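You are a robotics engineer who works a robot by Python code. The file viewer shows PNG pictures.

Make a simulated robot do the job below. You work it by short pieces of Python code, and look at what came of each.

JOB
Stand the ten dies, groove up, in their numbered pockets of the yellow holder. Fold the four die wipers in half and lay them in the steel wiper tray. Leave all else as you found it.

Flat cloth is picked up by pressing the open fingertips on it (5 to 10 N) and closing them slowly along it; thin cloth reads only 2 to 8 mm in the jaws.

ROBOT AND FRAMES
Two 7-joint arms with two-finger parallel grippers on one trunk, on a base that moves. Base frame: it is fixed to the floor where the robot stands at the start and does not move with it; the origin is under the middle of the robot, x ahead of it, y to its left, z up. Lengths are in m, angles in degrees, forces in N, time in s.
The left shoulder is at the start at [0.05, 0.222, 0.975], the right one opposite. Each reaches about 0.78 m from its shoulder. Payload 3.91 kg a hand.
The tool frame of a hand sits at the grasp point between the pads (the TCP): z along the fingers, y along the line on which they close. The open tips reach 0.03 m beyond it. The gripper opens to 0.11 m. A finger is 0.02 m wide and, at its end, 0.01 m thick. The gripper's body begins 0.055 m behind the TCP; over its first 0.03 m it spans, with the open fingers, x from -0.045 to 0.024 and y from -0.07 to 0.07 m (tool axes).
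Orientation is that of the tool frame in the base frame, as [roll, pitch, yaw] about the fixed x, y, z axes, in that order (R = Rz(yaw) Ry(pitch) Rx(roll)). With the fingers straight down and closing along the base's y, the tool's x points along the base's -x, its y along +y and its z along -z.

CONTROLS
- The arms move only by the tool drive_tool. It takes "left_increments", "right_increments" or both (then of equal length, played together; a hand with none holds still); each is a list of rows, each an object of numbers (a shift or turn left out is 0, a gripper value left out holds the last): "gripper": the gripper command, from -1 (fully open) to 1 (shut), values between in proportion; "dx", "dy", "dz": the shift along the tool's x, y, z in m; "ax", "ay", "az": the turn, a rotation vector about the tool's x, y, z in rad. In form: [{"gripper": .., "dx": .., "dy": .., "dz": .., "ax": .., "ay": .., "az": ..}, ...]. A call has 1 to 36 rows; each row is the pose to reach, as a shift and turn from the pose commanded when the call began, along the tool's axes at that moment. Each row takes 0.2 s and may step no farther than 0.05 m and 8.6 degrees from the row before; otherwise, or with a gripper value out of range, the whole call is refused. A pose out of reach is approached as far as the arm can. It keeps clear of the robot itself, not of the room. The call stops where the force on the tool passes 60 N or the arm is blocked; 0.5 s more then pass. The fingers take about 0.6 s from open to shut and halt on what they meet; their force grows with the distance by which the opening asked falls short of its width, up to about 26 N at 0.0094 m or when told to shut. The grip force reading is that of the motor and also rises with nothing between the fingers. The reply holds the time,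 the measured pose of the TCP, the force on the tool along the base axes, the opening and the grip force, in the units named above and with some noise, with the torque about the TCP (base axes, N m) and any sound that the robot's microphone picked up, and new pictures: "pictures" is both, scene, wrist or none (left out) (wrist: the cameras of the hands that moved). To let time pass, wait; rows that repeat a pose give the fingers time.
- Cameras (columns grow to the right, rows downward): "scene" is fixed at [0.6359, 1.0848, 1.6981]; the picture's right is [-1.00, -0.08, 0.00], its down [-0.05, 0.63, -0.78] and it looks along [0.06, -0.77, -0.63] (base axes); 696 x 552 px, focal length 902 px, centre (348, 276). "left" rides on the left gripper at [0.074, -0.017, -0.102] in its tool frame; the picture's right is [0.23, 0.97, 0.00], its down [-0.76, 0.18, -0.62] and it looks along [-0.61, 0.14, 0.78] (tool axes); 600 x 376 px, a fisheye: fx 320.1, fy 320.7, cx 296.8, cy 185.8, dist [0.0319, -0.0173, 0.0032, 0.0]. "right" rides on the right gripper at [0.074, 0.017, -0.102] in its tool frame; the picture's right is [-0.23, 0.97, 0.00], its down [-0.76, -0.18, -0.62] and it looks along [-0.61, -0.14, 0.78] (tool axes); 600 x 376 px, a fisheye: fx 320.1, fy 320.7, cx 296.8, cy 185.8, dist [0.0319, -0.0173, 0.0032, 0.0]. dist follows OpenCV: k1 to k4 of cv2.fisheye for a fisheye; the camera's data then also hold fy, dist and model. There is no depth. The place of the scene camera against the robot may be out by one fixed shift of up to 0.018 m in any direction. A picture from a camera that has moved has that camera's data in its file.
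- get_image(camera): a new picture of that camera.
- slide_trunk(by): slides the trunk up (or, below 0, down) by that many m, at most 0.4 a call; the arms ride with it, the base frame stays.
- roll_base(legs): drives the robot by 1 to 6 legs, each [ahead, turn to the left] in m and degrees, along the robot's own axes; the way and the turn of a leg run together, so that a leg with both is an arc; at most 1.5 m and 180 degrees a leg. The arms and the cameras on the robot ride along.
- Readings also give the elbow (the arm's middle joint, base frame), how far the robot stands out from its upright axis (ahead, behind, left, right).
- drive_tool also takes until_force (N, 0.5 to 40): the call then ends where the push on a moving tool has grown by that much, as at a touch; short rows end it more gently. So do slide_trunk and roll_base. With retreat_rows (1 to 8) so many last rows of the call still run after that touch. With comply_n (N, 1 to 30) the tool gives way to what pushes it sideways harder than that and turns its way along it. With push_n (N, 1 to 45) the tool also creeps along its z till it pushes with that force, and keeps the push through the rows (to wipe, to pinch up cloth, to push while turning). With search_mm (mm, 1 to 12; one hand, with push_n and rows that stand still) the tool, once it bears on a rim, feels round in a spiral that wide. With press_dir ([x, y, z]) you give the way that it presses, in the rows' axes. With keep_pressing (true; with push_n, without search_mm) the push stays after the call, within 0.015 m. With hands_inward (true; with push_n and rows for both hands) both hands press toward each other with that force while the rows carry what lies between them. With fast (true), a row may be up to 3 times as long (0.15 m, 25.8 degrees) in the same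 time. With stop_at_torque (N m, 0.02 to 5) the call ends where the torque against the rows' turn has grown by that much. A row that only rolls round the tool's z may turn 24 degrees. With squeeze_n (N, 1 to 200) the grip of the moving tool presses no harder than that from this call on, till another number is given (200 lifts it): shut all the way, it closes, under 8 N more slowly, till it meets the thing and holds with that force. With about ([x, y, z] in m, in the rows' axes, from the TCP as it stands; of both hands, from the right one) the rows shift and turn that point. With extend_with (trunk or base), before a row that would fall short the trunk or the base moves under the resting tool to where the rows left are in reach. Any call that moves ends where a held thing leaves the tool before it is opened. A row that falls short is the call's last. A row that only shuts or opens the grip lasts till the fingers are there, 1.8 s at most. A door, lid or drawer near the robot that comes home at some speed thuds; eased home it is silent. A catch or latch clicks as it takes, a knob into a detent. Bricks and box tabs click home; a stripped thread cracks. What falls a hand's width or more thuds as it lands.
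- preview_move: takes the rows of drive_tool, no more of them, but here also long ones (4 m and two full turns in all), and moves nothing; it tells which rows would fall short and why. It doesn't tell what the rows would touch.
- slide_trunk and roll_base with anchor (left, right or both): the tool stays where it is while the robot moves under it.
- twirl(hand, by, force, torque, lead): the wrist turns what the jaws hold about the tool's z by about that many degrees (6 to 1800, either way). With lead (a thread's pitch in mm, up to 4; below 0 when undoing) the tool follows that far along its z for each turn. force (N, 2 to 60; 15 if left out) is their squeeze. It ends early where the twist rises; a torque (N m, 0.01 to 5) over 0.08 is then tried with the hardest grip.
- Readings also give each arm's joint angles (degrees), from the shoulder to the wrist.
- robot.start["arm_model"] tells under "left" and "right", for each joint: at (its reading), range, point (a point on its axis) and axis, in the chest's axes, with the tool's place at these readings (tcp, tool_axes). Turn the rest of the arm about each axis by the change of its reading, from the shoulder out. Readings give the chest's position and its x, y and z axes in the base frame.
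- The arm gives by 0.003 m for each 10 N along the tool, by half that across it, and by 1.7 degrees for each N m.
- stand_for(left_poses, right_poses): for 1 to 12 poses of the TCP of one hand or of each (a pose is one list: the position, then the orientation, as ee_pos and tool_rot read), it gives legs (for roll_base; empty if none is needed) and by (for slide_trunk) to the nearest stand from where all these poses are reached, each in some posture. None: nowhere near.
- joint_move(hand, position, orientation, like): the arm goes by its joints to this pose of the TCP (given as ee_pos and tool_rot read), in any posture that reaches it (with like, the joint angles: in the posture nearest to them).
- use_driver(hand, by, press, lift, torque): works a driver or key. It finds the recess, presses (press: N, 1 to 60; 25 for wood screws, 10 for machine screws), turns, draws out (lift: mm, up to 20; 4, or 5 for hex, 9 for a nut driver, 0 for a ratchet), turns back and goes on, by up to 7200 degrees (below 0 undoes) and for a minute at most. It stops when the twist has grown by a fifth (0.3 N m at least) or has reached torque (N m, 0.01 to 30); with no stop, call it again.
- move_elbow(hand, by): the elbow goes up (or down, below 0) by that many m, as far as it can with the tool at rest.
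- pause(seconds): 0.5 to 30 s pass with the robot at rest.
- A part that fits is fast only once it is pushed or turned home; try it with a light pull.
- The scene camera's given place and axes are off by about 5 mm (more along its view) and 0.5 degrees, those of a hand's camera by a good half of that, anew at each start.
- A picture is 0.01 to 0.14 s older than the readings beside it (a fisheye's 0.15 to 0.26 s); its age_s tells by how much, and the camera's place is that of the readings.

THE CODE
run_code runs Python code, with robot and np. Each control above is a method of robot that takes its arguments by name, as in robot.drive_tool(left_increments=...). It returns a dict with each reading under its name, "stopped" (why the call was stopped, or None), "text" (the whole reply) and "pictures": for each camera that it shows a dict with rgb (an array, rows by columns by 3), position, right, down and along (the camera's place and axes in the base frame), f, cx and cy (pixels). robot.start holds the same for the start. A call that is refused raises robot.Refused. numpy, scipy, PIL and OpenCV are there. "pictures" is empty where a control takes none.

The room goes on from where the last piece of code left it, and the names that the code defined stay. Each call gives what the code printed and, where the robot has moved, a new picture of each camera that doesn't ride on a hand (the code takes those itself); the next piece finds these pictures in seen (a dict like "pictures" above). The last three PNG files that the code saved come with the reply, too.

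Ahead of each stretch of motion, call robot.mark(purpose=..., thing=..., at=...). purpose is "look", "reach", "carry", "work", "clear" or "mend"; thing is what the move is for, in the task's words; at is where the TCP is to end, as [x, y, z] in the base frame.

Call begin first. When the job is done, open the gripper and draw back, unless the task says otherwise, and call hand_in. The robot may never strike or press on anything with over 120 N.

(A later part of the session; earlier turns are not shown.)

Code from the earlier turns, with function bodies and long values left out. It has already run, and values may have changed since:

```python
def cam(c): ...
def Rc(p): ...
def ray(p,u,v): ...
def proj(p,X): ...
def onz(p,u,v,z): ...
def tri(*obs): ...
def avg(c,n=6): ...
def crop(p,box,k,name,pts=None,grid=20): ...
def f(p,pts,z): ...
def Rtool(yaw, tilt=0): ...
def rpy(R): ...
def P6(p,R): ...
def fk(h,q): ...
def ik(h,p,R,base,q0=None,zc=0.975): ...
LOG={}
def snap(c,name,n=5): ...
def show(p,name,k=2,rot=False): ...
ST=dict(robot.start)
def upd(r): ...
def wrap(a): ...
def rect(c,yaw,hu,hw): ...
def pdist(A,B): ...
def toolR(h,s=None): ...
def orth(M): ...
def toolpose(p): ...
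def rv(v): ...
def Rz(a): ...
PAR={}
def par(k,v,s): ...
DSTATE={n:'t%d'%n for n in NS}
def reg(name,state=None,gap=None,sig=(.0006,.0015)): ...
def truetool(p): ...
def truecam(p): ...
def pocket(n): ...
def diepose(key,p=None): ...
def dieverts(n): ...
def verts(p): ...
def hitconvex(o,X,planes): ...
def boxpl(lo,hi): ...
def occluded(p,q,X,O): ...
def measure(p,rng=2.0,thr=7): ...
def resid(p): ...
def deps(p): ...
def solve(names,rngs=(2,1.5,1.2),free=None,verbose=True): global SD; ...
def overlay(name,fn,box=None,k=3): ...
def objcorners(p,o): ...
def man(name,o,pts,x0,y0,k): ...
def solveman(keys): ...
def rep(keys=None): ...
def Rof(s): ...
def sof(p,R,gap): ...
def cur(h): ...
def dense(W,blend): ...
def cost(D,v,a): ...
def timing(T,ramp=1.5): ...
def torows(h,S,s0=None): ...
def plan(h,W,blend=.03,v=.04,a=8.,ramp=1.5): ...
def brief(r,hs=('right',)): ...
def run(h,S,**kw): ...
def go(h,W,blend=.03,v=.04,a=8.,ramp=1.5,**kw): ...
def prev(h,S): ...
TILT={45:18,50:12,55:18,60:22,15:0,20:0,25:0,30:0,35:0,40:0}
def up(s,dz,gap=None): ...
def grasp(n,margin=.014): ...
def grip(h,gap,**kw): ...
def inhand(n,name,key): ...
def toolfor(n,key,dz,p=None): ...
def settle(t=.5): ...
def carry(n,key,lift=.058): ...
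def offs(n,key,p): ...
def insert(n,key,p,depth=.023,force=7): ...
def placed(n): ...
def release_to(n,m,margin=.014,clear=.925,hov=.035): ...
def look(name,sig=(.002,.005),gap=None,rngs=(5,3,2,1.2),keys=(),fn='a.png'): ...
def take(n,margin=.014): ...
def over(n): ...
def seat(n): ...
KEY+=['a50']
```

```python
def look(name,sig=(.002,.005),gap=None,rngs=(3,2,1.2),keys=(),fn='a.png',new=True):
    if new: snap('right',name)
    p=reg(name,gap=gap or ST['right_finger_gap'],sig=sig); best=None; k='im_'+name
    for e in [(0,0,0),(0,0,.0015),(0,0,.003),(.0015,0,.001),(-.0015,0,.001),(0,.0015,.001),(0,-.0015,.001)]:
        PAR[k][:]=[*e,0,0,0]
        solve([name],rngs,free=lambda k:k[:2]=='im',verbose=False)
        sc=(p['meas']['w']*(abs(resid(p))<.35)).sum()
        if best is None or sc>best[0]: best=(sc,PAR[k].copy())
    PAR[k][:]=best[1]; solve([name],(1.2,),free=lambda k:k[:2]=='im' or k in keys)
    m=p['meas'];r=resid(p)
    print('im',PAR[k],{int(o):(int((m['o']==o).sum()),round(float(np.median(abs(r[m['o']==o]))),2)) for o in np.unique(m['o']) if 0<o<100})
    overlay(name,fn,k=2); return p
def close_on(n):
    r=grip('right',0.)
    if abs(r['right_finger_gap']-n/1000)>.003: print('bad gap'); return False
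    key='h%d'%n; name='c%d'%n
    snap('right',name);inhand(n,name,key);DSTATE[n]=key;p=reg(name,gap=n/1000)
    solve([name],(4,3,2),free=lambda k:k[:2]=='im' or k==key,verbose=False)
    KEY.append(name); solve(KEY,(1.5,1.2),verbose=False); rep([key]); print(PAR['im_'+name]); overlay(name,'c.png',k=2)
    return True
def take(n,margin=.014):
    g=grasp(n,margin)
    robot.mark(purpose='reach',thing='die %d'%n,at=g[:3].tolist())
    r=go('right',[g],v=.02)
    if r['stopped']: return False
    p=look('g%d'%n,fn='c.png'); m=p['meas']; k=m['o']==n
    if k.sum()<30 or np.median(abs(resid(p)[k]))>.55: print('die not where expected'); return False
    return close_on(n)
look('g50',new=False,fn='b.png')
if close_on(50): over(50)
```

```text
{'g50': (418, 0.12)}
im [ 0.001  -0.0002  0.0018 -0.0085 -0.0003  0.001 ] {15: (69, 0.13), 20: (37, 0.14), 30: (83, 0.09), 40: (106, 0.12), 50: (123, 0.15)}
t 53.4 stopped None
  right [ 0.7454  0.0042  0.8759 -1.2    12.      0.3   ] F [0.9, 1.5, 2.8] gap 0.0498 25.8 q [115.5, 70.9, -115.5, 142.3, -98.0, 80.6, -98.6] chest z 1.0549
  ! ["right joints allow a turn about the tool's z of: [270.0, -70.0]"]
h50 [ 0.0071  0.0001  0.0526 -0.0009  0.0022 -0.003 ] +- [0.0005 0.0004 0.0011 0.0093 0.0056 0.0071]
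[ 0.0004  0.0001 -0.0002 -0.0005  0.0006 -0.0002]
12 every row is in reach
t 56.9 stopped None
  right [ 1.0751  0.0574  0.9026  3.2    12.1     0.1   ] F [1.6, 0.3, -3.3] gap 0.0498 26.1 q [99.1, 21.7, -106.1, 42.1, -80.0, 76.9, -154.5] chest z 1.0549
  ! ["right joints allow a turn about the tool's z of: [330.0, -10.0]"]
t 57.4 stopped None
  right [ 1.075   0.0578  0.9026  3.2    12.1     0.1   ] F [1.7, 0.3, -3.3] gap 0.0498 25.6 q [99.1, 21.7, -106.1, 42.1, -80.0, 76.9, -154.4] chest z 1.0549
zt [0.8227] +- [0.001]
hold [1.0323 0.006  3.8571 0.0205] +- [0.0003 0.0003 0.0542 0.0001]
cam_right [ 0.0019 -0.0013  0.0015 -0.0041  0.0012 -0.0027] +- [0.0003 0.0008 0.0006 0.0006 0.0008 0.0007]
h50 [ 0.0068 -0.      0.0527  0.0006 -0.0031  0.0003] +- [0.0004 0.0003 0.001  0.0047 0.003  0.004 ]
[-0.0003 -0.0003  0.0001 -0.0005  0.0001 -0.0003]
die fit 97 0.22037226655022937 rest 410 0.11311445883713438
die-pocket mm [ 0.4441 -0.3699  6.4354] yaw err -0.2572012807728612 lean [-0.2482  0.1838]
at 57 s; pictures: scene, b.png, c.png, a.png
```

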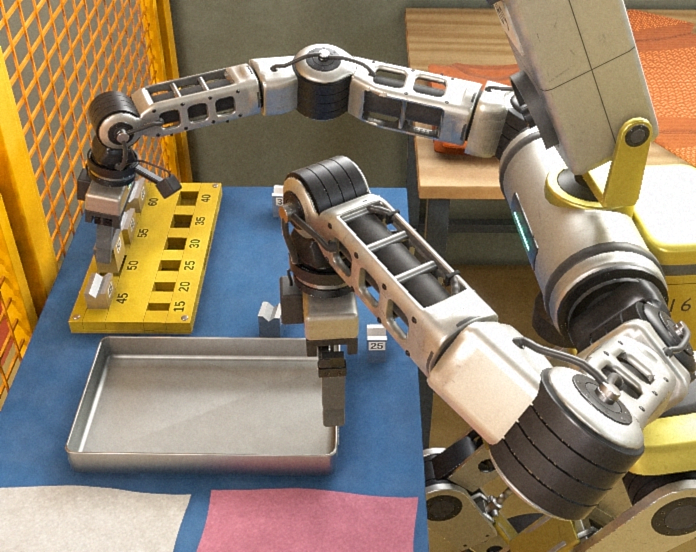

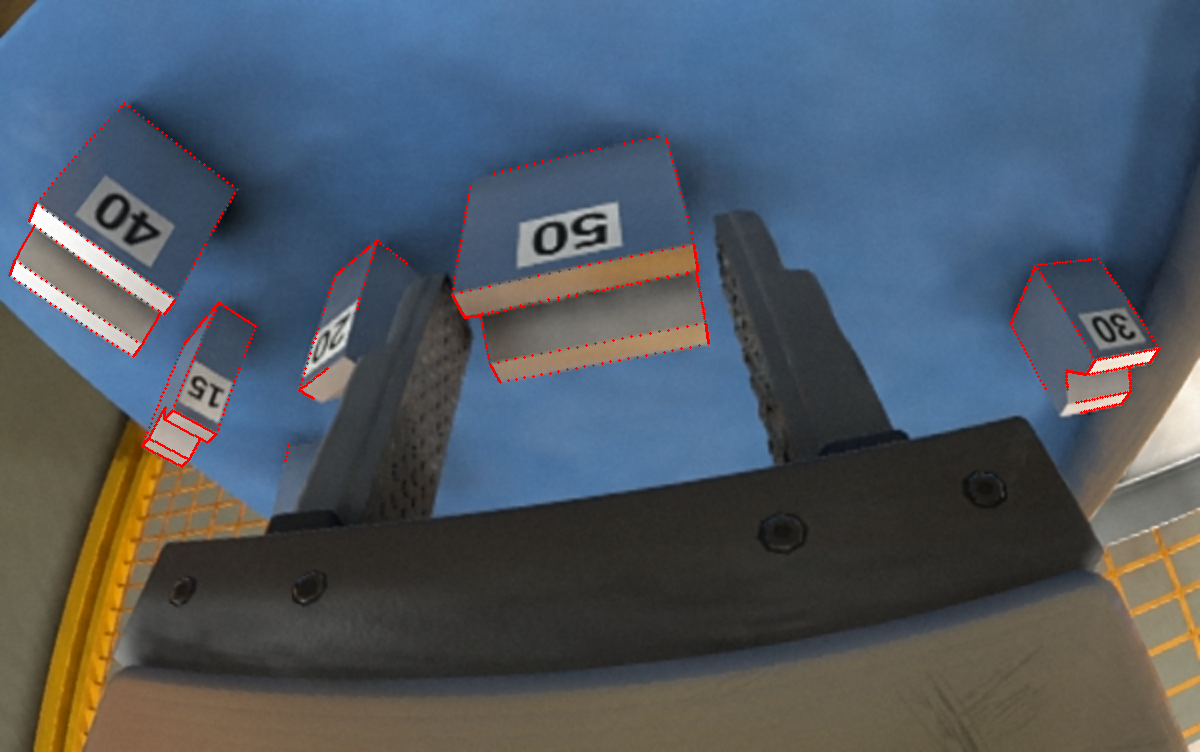

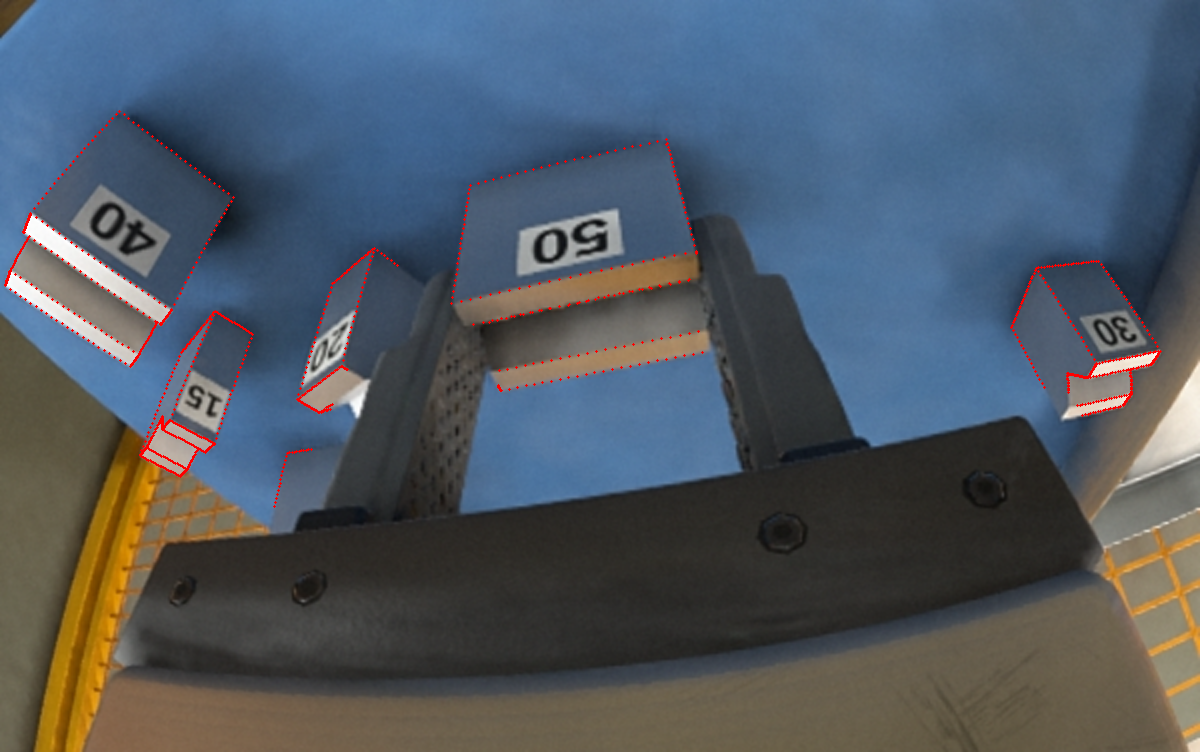

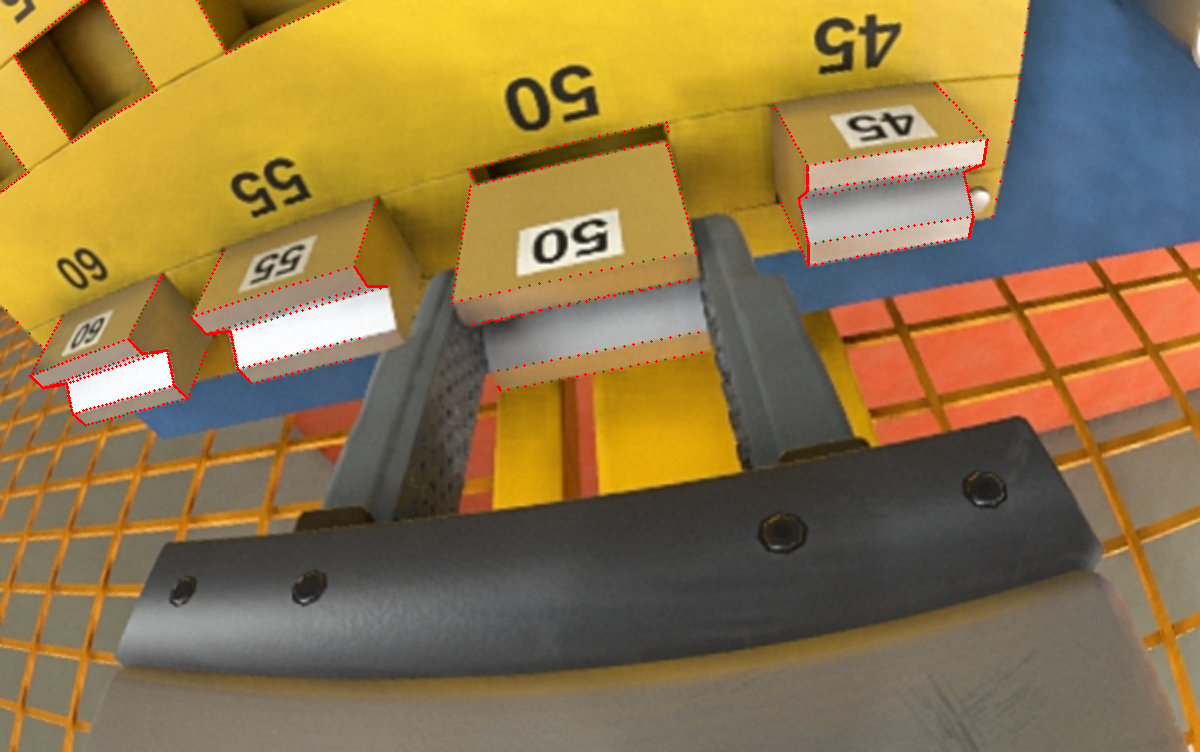

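```python
def placepose(n):
    s=np.array([*pocket(n),PAR['hold'][2],TILT[n],0,0]); s[2]+=.036; return s
def chk(n):
    g=grasp(n); S=np.array([up(g,.06),g,up(g,.06),up(placepose(n),.04),placepose(n)])
    print(n,robot.preview_move(right_increments=torows('right',S))['text'])
if seat(50):
    for n in (40,35,30,25,20,15): chk(n)
    if release_to(50,40): look('a40')
```

```text
t 59.7 stopped stopped in row 8 (right hand): the force on the tool changed by as much as was asked; the commanded pose now lies on the row's line, as far along as the tool got
  right [ 1.075   0.0579  0.882   3.7    11.6     0.2   ] F [0.9, 1.1, -1.2] gap 0.0498 26.1 q [96.9, 21.5, -106.0, 41.6, -80.3, 75.3, -155.1] chest z 1.0548
  ! ["right joints allow a turn about the tool's z of: [330.0, -10.0]", "stopped in row 8 (right hand): the force on the tool changed by as much as was asked; the commanded pose now lies on the row's line, as far along as the tool got"]
depth mm 14.18260765018342
{'i50': (457, 0.15)}
im [-0.0003 -0.0003 -0.0001 -0.0002  0.0002  0.0006] {45: (101, 0.15), 50: (76, 0.25), 55: (94, 0.17), 60: (108, 0.13)}
die-pocket mm [  0.025   -0.0474 -14.1669] yaw err 0.2910713489683019 lean [0.2067 0.1003]
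40 every row is in reach
35 every row is in reach
30 every row is in reach
25 every row is in reach
20 every row is in reach
15 every row is in reach
t 60.5 stopped None
  right [ 1.075   0.0579  0.8821  3.7    11.6     0.2   ] F [0.5, 1.1, 1.1] gap 0.0588 0.0 q [96.9, 21.5, -106.0, 41.5, -80.3, 75.3, -155.2] chest z 1.0549
  ! ["right joints allow a turn about the tool's z of: [330.0, -10.0]"]
14 every row is in reach
t 64.3 stopped None
  right [  0.7021  -0.1042   0.9075 -66.8     -0.       0.2   ] F [-0.7, 0.4, 1.3] gap 0.056 0.0 q [125.6, 98.2, -112.4, 139.2, -83.4, 101.9, -61.4] chest z 1.0557
  ! ["right joints allow a turn about the tool's z of: [230.0, -110.0]"]
{'a40': (322, 0.13)}
im [-0.0005  0.0001  0.0005 -0.0002 -0.0039 -0.0012] {20: (111, 0.15), 35: (66, 0.12), 40: (101, 0.15)}
at 64 s; pictures: scene, b.png, a.png
```

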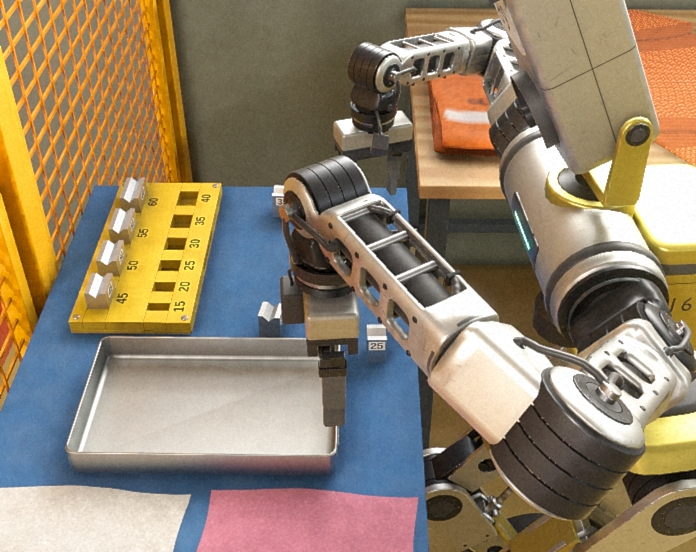

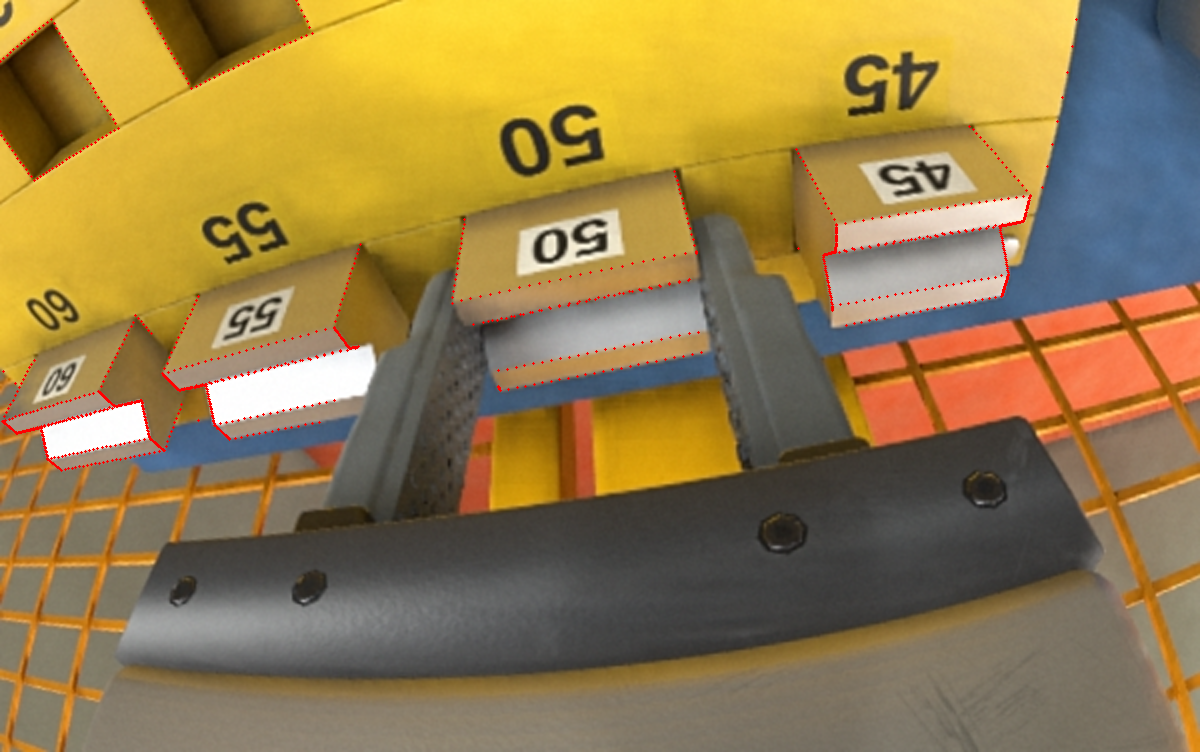

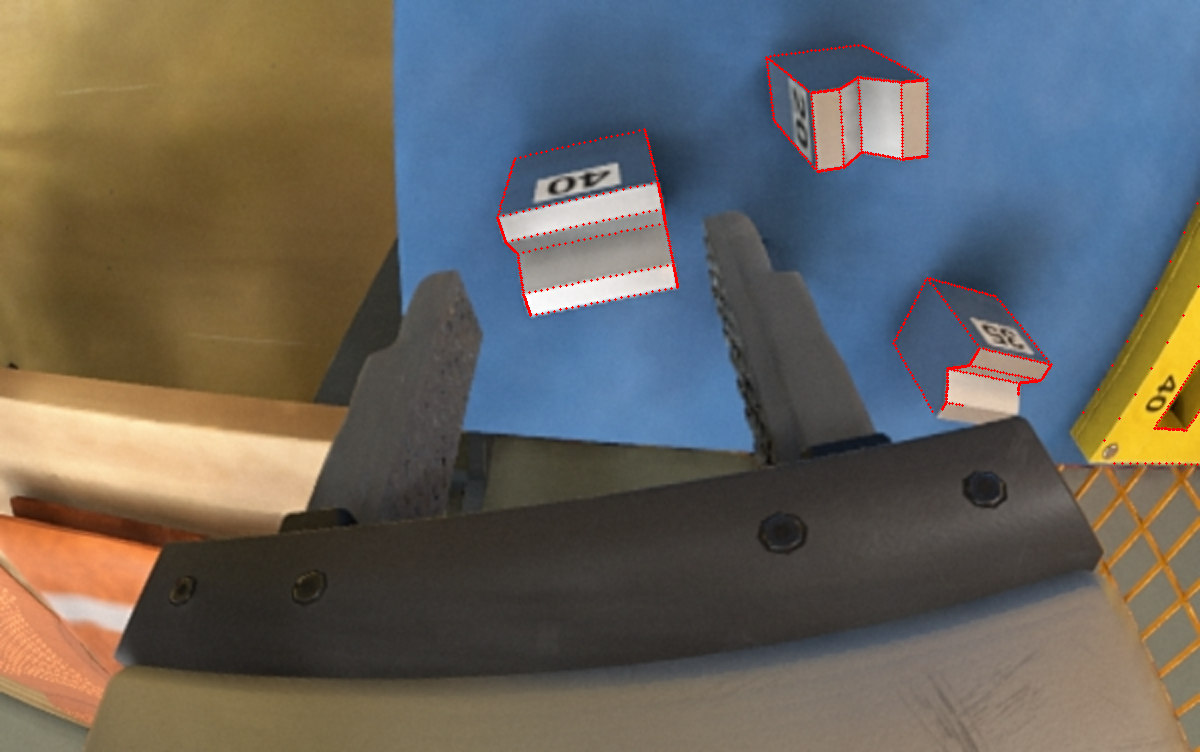

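```python
KEY+=['a40']
if take(40): over(40)
```

```text
t 65.4 stopped None
  right [  0.7025  -0.1044   0.8744 -67.3     -0.1     -0.3   ] F [-0.4, 1.2, 0.3] gap 0.056 0.0 q [120.6, 99.1, -116.2, 139.5, -89.6, 96.4, -62.0] chest z 1.0557
  ! ["right joints allow a turn about the tool's z of: [230.0, -110.0]"]
{'g40': (312, 0.16)}
im [ 0.      0.0007  0.0024  0.     -0.0029 -0.0012] {20: (134, 0.19), 35: (27, 0.18), 40: (132, 0.14)}
t 66.2 stopped None
  right [  0.7025  -0.1045   0.8746 -67.3     -0.1     -0.3   ] F [-1.2, 1.7, -0.1] gap 0.0398 26.2 q [120.6, 99.1, -116.1, 139.5, -89.6, 96.4, -62.0] chest z 1.0557
  ! ["right joints allow a turn about the tool's z of: [230.0, -110.0]"]
h40 [-0.0006  0.0004  0.0519  0.0005 -0.0029 -0.0025] +- [0.0007 0.0004 0.001  0.0063 0.0073 0.0054]
[-0.      0.0002 -0.     -0.0005 -0.0011 -0.0004]
13 every row is in reach
t 69.3 stopped None
  right [ 1.0071 -0.1241  0.903   3.3    -0.4    -0.1   ] F [-0.7, -0.1, -4.0] gap 0.0398 26.2 q [103.4, 45.9, -109.2, 53.9, -77.0, 88.3, -168.0] chest z 1.0545
  ! ["right joints allow a turn about the tool's z of: [340.0, 0.0]"]
t 69.8 stopped None
  right [ 1.0065 -0.1243  0.9024  3.3    -0.4    -0.1   ] F [-0.4, 0.7, -4.5] gap 0.0398 25.9 q [103.4, 46.1, -109.2, 54.2, -77.0, 88.2, -167.8] chest z 1.0545
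zt [0.8226] +- [0.0008]
hold [1.0323 0.006  3.8566 0.0205] +- [0.0003 0.0003 0.0483 0.0001]
cam_right [ 0.0019 -0.0013  0.0015 -0.0041  0.0012 -0.0027] +- [0.0003 0.0007 0.0006 0.0006 0.0007 0.0006]
h40 [-0.0006  0.0002  0.0518  0.0031 -0.001  -0.0009] +- [0.0003 0.0003 0.0008 0.0041 0.0023 0.0038]
[ 0.0001  0.0001 -0.0002 -0.0012  0.0006 -0.0001]
die fit 90 0.15723583947005618 rest 293 0.11458519999193319
die-pocket mm [0.519  0.933  7.2383] yaw err -0.1885520883921714 lean [0.1646 0.0235]
at 70 s; pictures: scene, c.png, a.png
```

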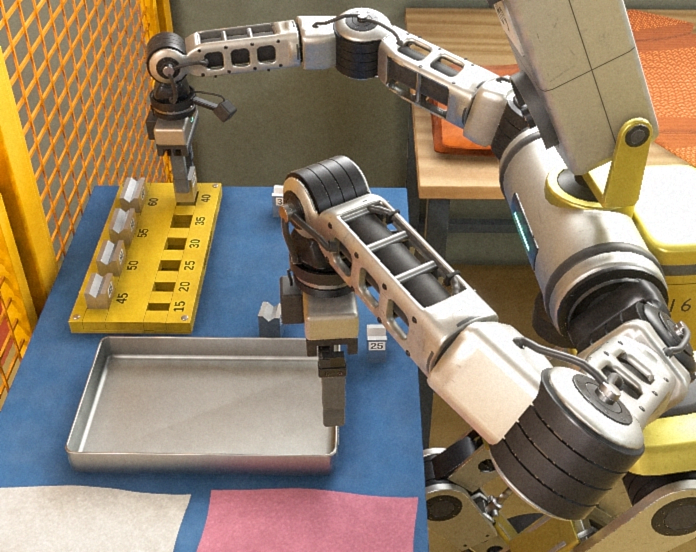

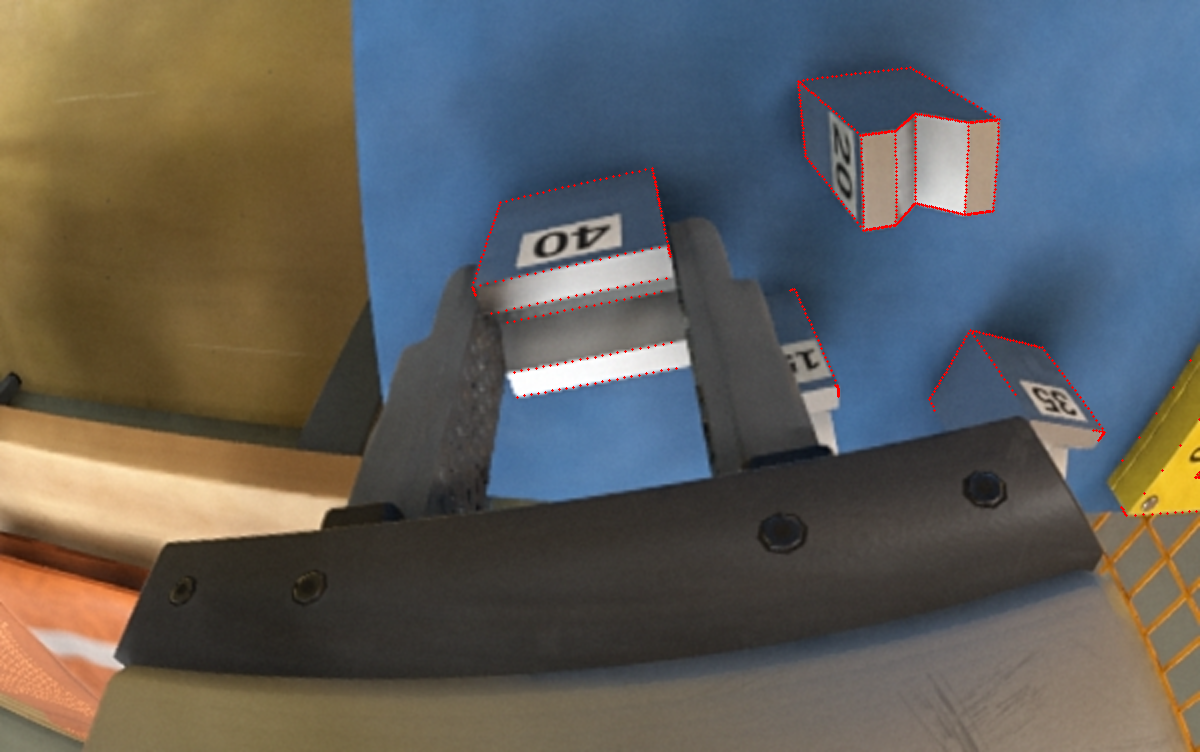

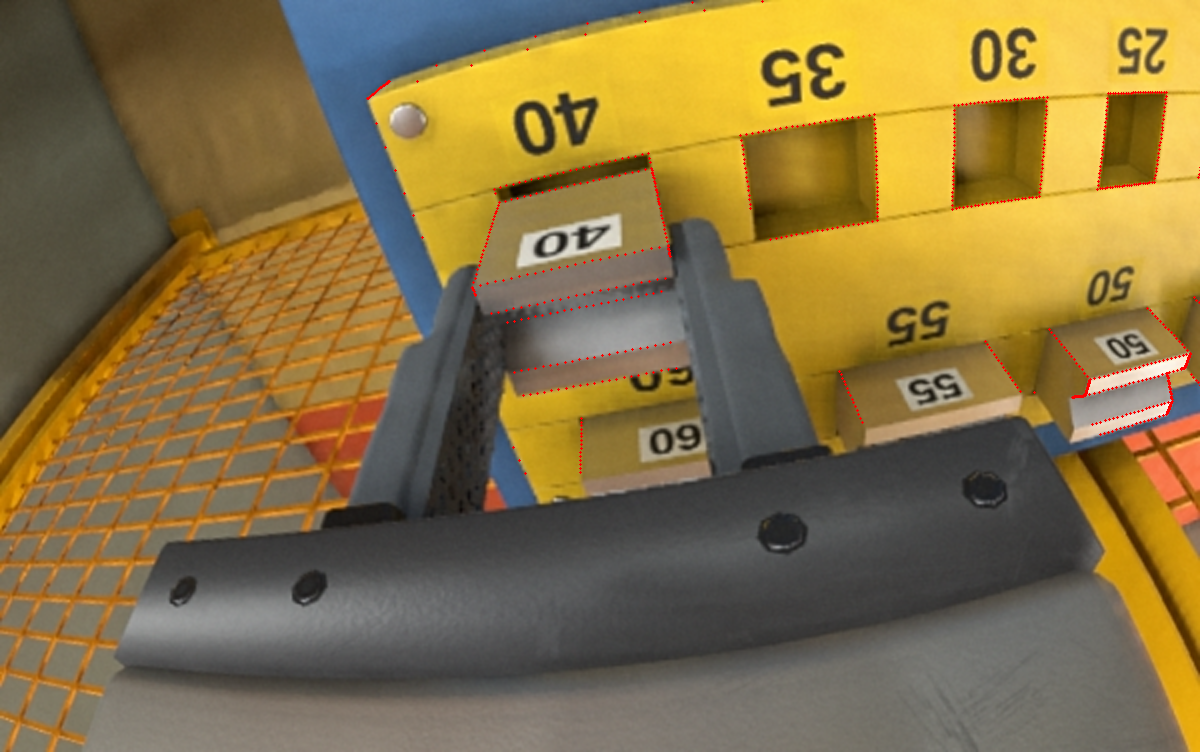

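```python
if seat(40):
    if release_to(40,35): look('a35')
```

```text
t 72.0 stopped stopped in row 8 (right hand): the force on the tool changed by as much as was asked; the commanded pose now lies on the row's line, as far along as the tool got
  right [ 1.0059 -0.1255  0.8806  3.8     0.1    -0.2   ] F [-0.6, 0.8, -0.9] gap 0.0398 26.0 q [102.3, 46.6, -111.8, 55.5, -76.0, 84.3, -168.0] chest z 1.0554
  ! ["right joints allow a turn about the tool's z of: [340.0, 0.0]", "stopped in row 8 (right hand): the force on the tool changed by as much as was asked; the commanded pose now lies on the row's line, as far along as the tool got"]
depth mm 14.56095866355589
{'i40': (290, 0.12)}
im [-0.0003  0.     -0.0002 -0.0019  0.0018 -0.0008] {40: (69, 0.18), 50: (54, 0.09), 55: (2, 0.6), 60: (1, 0.58)}
die-pocket mm [  0.1607  -0.2333 -14.4451] yaw err 0.2699105330768532 lean [-0.237   0.0722]
t 72.7 stopped None
  right [ 1.006  -0.1256  0.8808  3.7     0.1    -0.2   ] F [-0.9, 0.8, 0.9] gap 0.0488 0.1 q [102.2, 46.6, -111.8, 55.4, -75.9, 84.3, -168.1] chest z 1.0555
  ! ["right joints allow a turn about the tool's z of: [340.0, 0.0]"]
15 every row is in reach
t 76.0 stopped None
  right [  0.8446  -0.1269   0.9095 -90.5      0.3     -0.    ] F [0.4, 0.3, 0.4] gap 0.0488 0.0 q [118.4, 76.6, -114.4, 106.4, -83.3, 91.6, -51.8] chest z 1.0559
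  ! ["right joints allow a turn about the tool's z of: [220.0, -120.0]"]
{'a35': (429, 0.18)}
im [ 0.0006  0.0002  0.0011 -0.0024 -0.     -0.0024] {15: (81, 0.2), 20: (94, 0.12), 35: (107, 0.14), 40: (107, 0.31)}
at 76 s; pictures: scene, b.png, a.png
```

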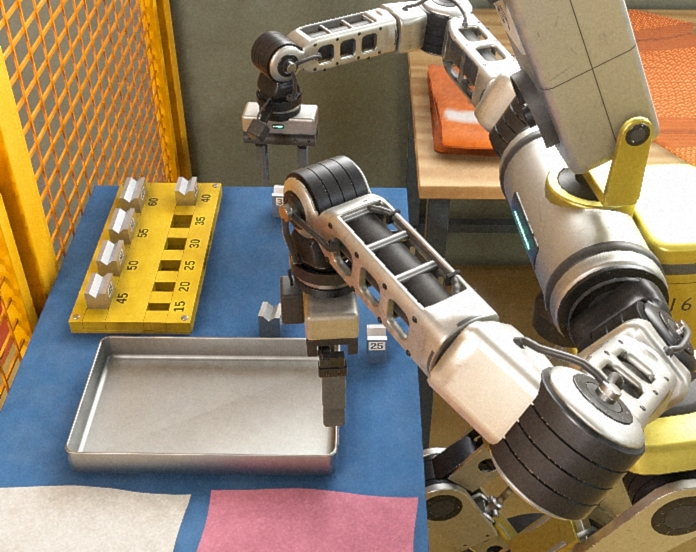

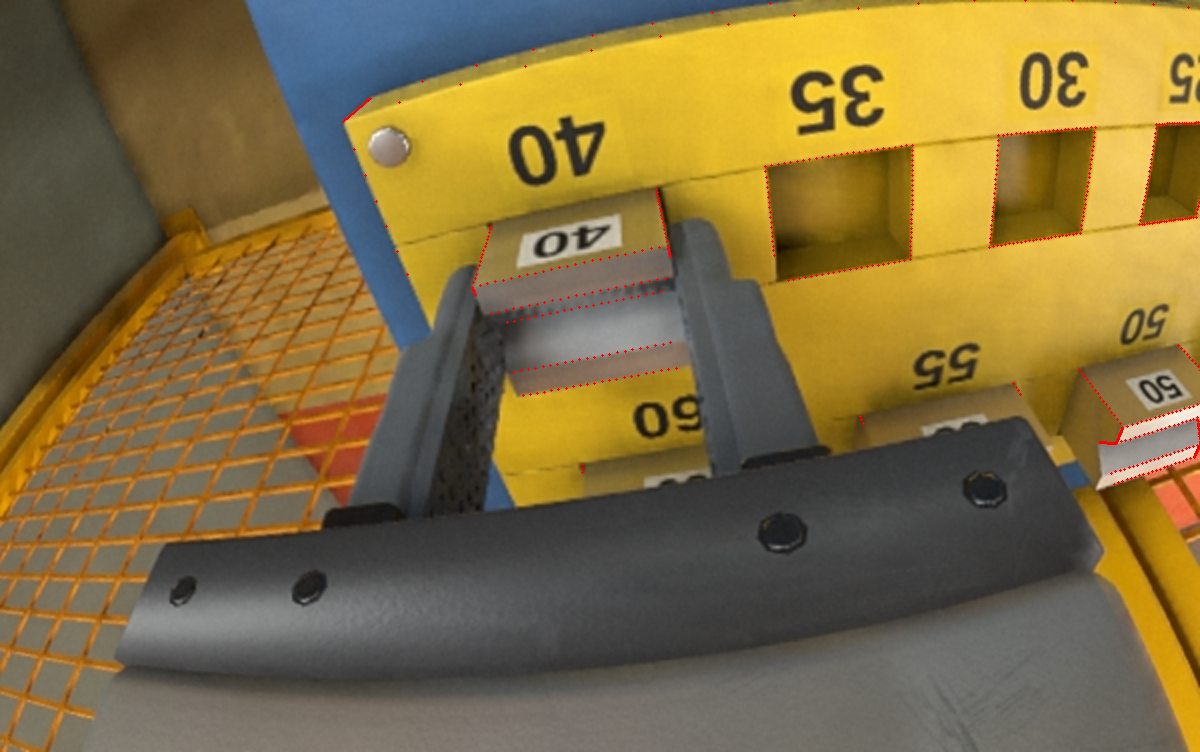

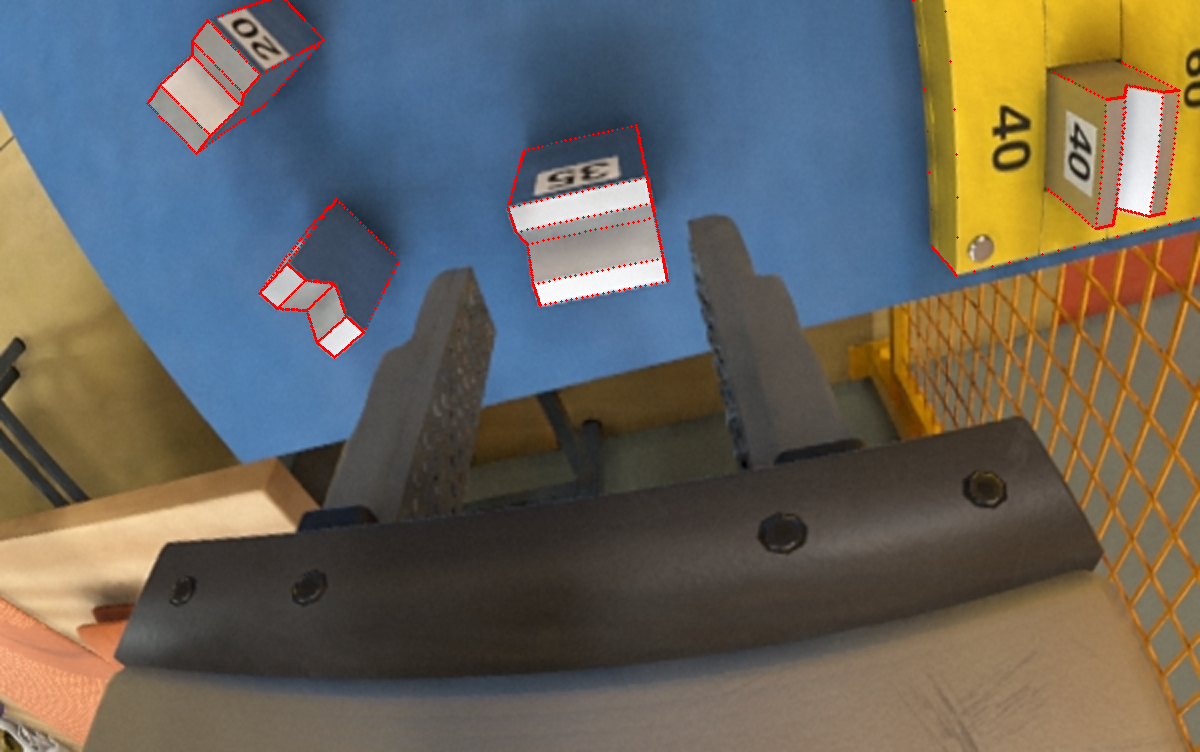

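```python
def brief(r,hs=('right',)):
    for h in hs: print('t',r.get('time'),h[0],cur(h)[:6],'F',r[h+'_ft_force'],'gap',r[h+'_finger_gap'],r[h+'_finger_force'],'q',[round(x) for x in r[h+'_joint angles']],'cz',r['chest position'][2])
    known=('time','left_','right_','trunk','robot x','stands','chest','right joints allow','left joints allow')
    ex=[l[:160] for l in r['text'].split('\n') if not l.startswith(known)]
    if ex: print('  !',ex)
def cycle(n,m,margin=.014,nmargin=.014):
    KEY.append('a%d'%n)
    if not take(n,margin): return
    p=over(n)
    if p is None: return
    mm=p['meas'];k=mm['o']==n;t,R=diepose('h%d'%n,p);d=t-pocket(n)
    if k.sum()<35 or np.median(abs(resid(p)[k]))>.35 or np.linalg.norm(d[:2])>.0035 or not .003<d[2]<.011: print('check the hover'); return
    if not seat(n): print('not seated'); return
    if m and release_to(n,m,nmargin): look('a%d'%m); overlay('o%d'%n,'c.png',(150,0,450,270),2); overlay('i%d'%n,'b.png',(150,0,450,270),2)
cycle(35,30)
```

```text
t 77.4 r [  0.8461  -0.1277   0.8742 -90.7     -0.2     -0.    ] F [0.6, 0.7, -0.8] gap 0.0488 0.1 q [118, 76, -121, 106, -85, 85, -52] cz 1.0552
{'g35': (407, 0.17)}
im [ 0.0005  0.0007  0.0001 -0.0009 -0.0028 -0.0011] {15: (107, 0.18), 20: (121, 0.11), 35: (113, 0.24), 40: (25, 0.52)}
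t 78.4 r [  0.8458  -0.1277   0.8742 -90.7     -0.1      0.    ] F [0.2, 1.0, 0.0] gap 0.0348 25.4 q [118, 76, -121, 106, -85, 85, -52] cz 1.0553
h35 [0.0007 0.0002 0.0511 0.0032 0.0053 0.    ] +- [0.0008 0.0005 0.001  0.0105 0.0095 0.0076]
[-0.      0.0002 -0.0002 -0.0006 -0.0017 -0.0011]
15 every row is in reach
t 81.8 r [ 1.0034 -0.0615  0.901   3.7    -0.      0.    ] F [0.8, 0.6, -1.1] gap 0.0348 26.0 q [104, 42, -110, 60, -76, 86, -159] cz 1.0557
t 82.3 r [ 1.0033 -0.0619  0.9007  3.5    -0.1     0.    ] F [0.2, 0.8, -1.1] gap 0.0348 25.6 q [104, 42, -110, 60, -76, 86, -159] cz 1.0557
zt [0.8225] +- [0.0007]
hold [1.0323 0.006  3.8523 0.0206] +- [0.0002 0.0003 0.046  0.0001]
cam_right [ 0.0019 -0.0015  0.0016 -0.0041  0.0014 -0.0025] +- [0.0002 0.0006 0.0005 0.0005 0.0007 0.0006]
h35 [ 0.0003  0.0001  0.0514  0.0053 -0.0005  0.0022] +- [0.0003 0.0003 0.0008 0.0032 0.0023 0.0036]
[-0.0001 -0.0001 -0.0003 -0.001   0.0007  0.0002]
die fit 108 0.15439444168378724 rest 439 0.103946157550703
die-pocket mm [ 0.9509 -0.614   6.0302] yaw err -0.3715446015674928 lean [-0.1165  0.1342]
t 84.6 r [ 1.0024 -0.061   0.8802  4.     -0.1    -0.    ] F [0.7, 2.0, -0.5] gap 0.0348 26.2 q [102, 43, -110, 61, -76, 84, -159] cz 1.0556
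  ! ["stopped in row 8 (right hand): the force on the tool changed by as much as was asked; the commanded pose now lies on the row's line, as far along as the tool go"]
depth mm 14.46846319075512
{'i35': (429, 0.12)}
im [-0.0001 -0.     -0.0003 -0.001   0.0011 -0.0004] {35: (80, 0.17), 40: (98, 0.12), 45: (50, 0.07), 50: (1, 0.44), 55: (3, 0.04), 60: (1, 0.49)}
die-pocket mm [  0.1652   0.2002 -14.3814] yaw err 0.09488954117395565 lean [-0.0885  0.1445]
t 85.2 r [ 1.0025 -0.0611  0.8803  4.     -0.1    -0.    ] F [0.5, 1.5, 1.3] gap 0.0438 0.1 q [102, 43, -110, 61, -76, 84, -159] cz 1.0558
11 every row is in reach
t 87.8 r [ 0.8219  0.1635  0.9094 -4.5     0.1    -0.    ] F [0.4, 0.0, 1.5] gap 0.0438 0.0 q [111, 31, -108, 105, -74, 80, -97] cz 1.0553
{'a30': (162, 0.17)}
im [ 0.0008 -0.0007  0.0009 -0.0002 -0.0024 -0.0014] {20: (32, 0.15), 30: (118, 0.17)}
at 88 s; pictures: scene, a.png, c.png, b.png
```

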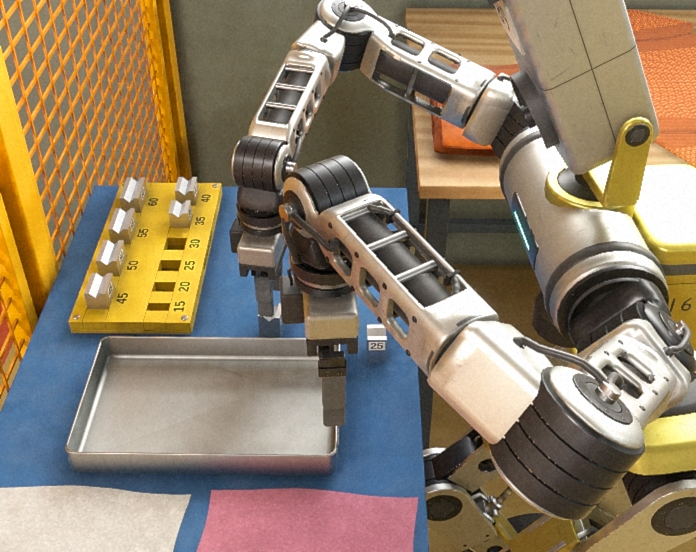

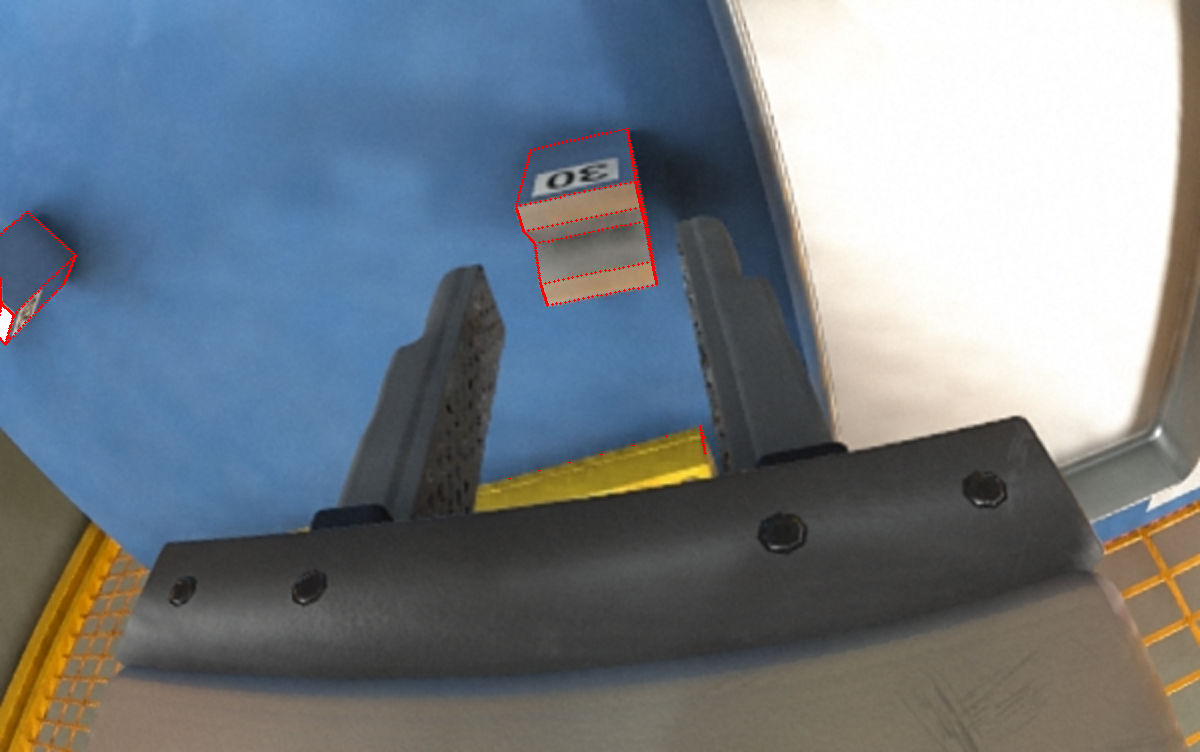

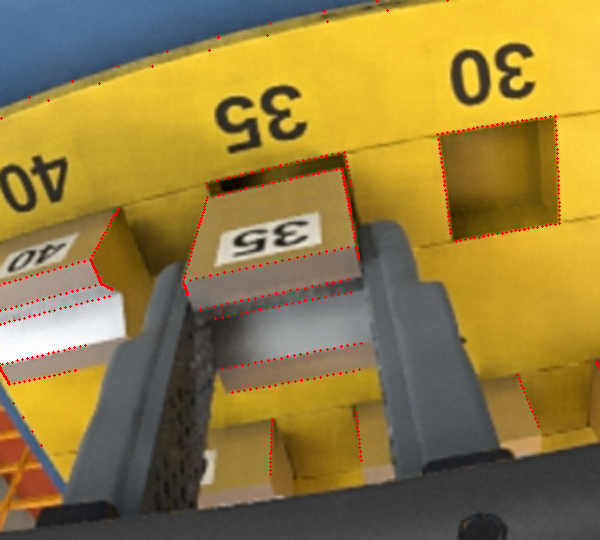

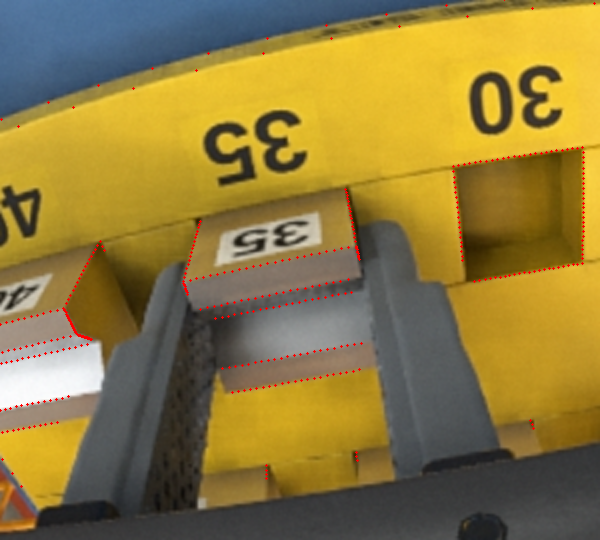

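```python
TC={n:truecam(LOG[n]) for n in ('s0','r1','r2','r3','a30','l2','l3')}
crop(LOG['s0'],(50,320,360,480),4,'a.png');crop(LOG['r2'],(360,10,560,250),4,'b.png')
def trayedge(z):
    print(z,[onz(TC['s0'],u,v,z)[:2].round(4).tolist() for u,v in [(120,335.5),(320,337.5),(339.5,350),(336.5,445),(320,455),(80,452.5),(66,445),(99,345)]])
    print('  a30',[onz(TC['a30'],u/2,v/2,z)[:2].round(4).tolist() for u,v in [(727,5),(790,200),(825,380)]],'r2',[onz(TC['r2'],u/2,v/2,z)[:2].round(4).tolist() for u,v in [(768,100),(766,400),(800,70),(1050,71),(1087,100),(1040,330)]])
for z in (.85,.86,.87): trayedge(z)
```

```text
0.85 [[1.0217, 0.2159], [0.7514, 0.1978], [0.723, 0.2198], [0.7121, 0.3816], [0.73, 0.3983], [1.0129, 0.4177], [1.033, 0.4079], [1.0445, 0.2364]]
  a30 [[0.7765, 0.2132], [0.8328, 0.2189], [0.9019, 0.2225]] r2 [[0.742, 0.2126], [0.9463, 0.228], [0.7257, 0.2289], [0.7134, 0.3843], [0.7273, 0.4179], [0.897, 0.4353]]
0.86 [[1.0171, 0.2263], [0.7501, 0.2084], [0.722, 0.2301], [0.7112, 0.39], [0.729, 0.4064], [1.0084, 0.4256], [1.0283, 0.4159], [1.0397, 0.2465]]
  a30 [[0.7749, 0.2116], [0.8277, 0.217], [0.8925, 0.2203]] r2 [[0.7393, 0.21], [0.9373, 0.2249], [0.7235, 0.2258], [0.7116, 0.3764], [0.7251, 0.4089], [0.8895, 0.4258]]
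0.87 [[1.0125, 0.2366], [0.7487, 0.2189], [0.721, 0.2404], [0.7103, 0.3984], [0.7279, 0.4146], [1.0039, 0.4335], [1.0236, 0.424], [1.0349, 0.2566]]
  a30 [[0.7733, 0.2101], [0.8226, 0.215], [0.8831, 0.2182]] r2 [[0.7366, 0.2074], [0.9283, 0.2218], [0.7213, 0.2226], [0.7098, 0.3684], [0.7228, 0.4], [0.882, 0.4163]]
at 88 s; pictures: a.png, b.png
```

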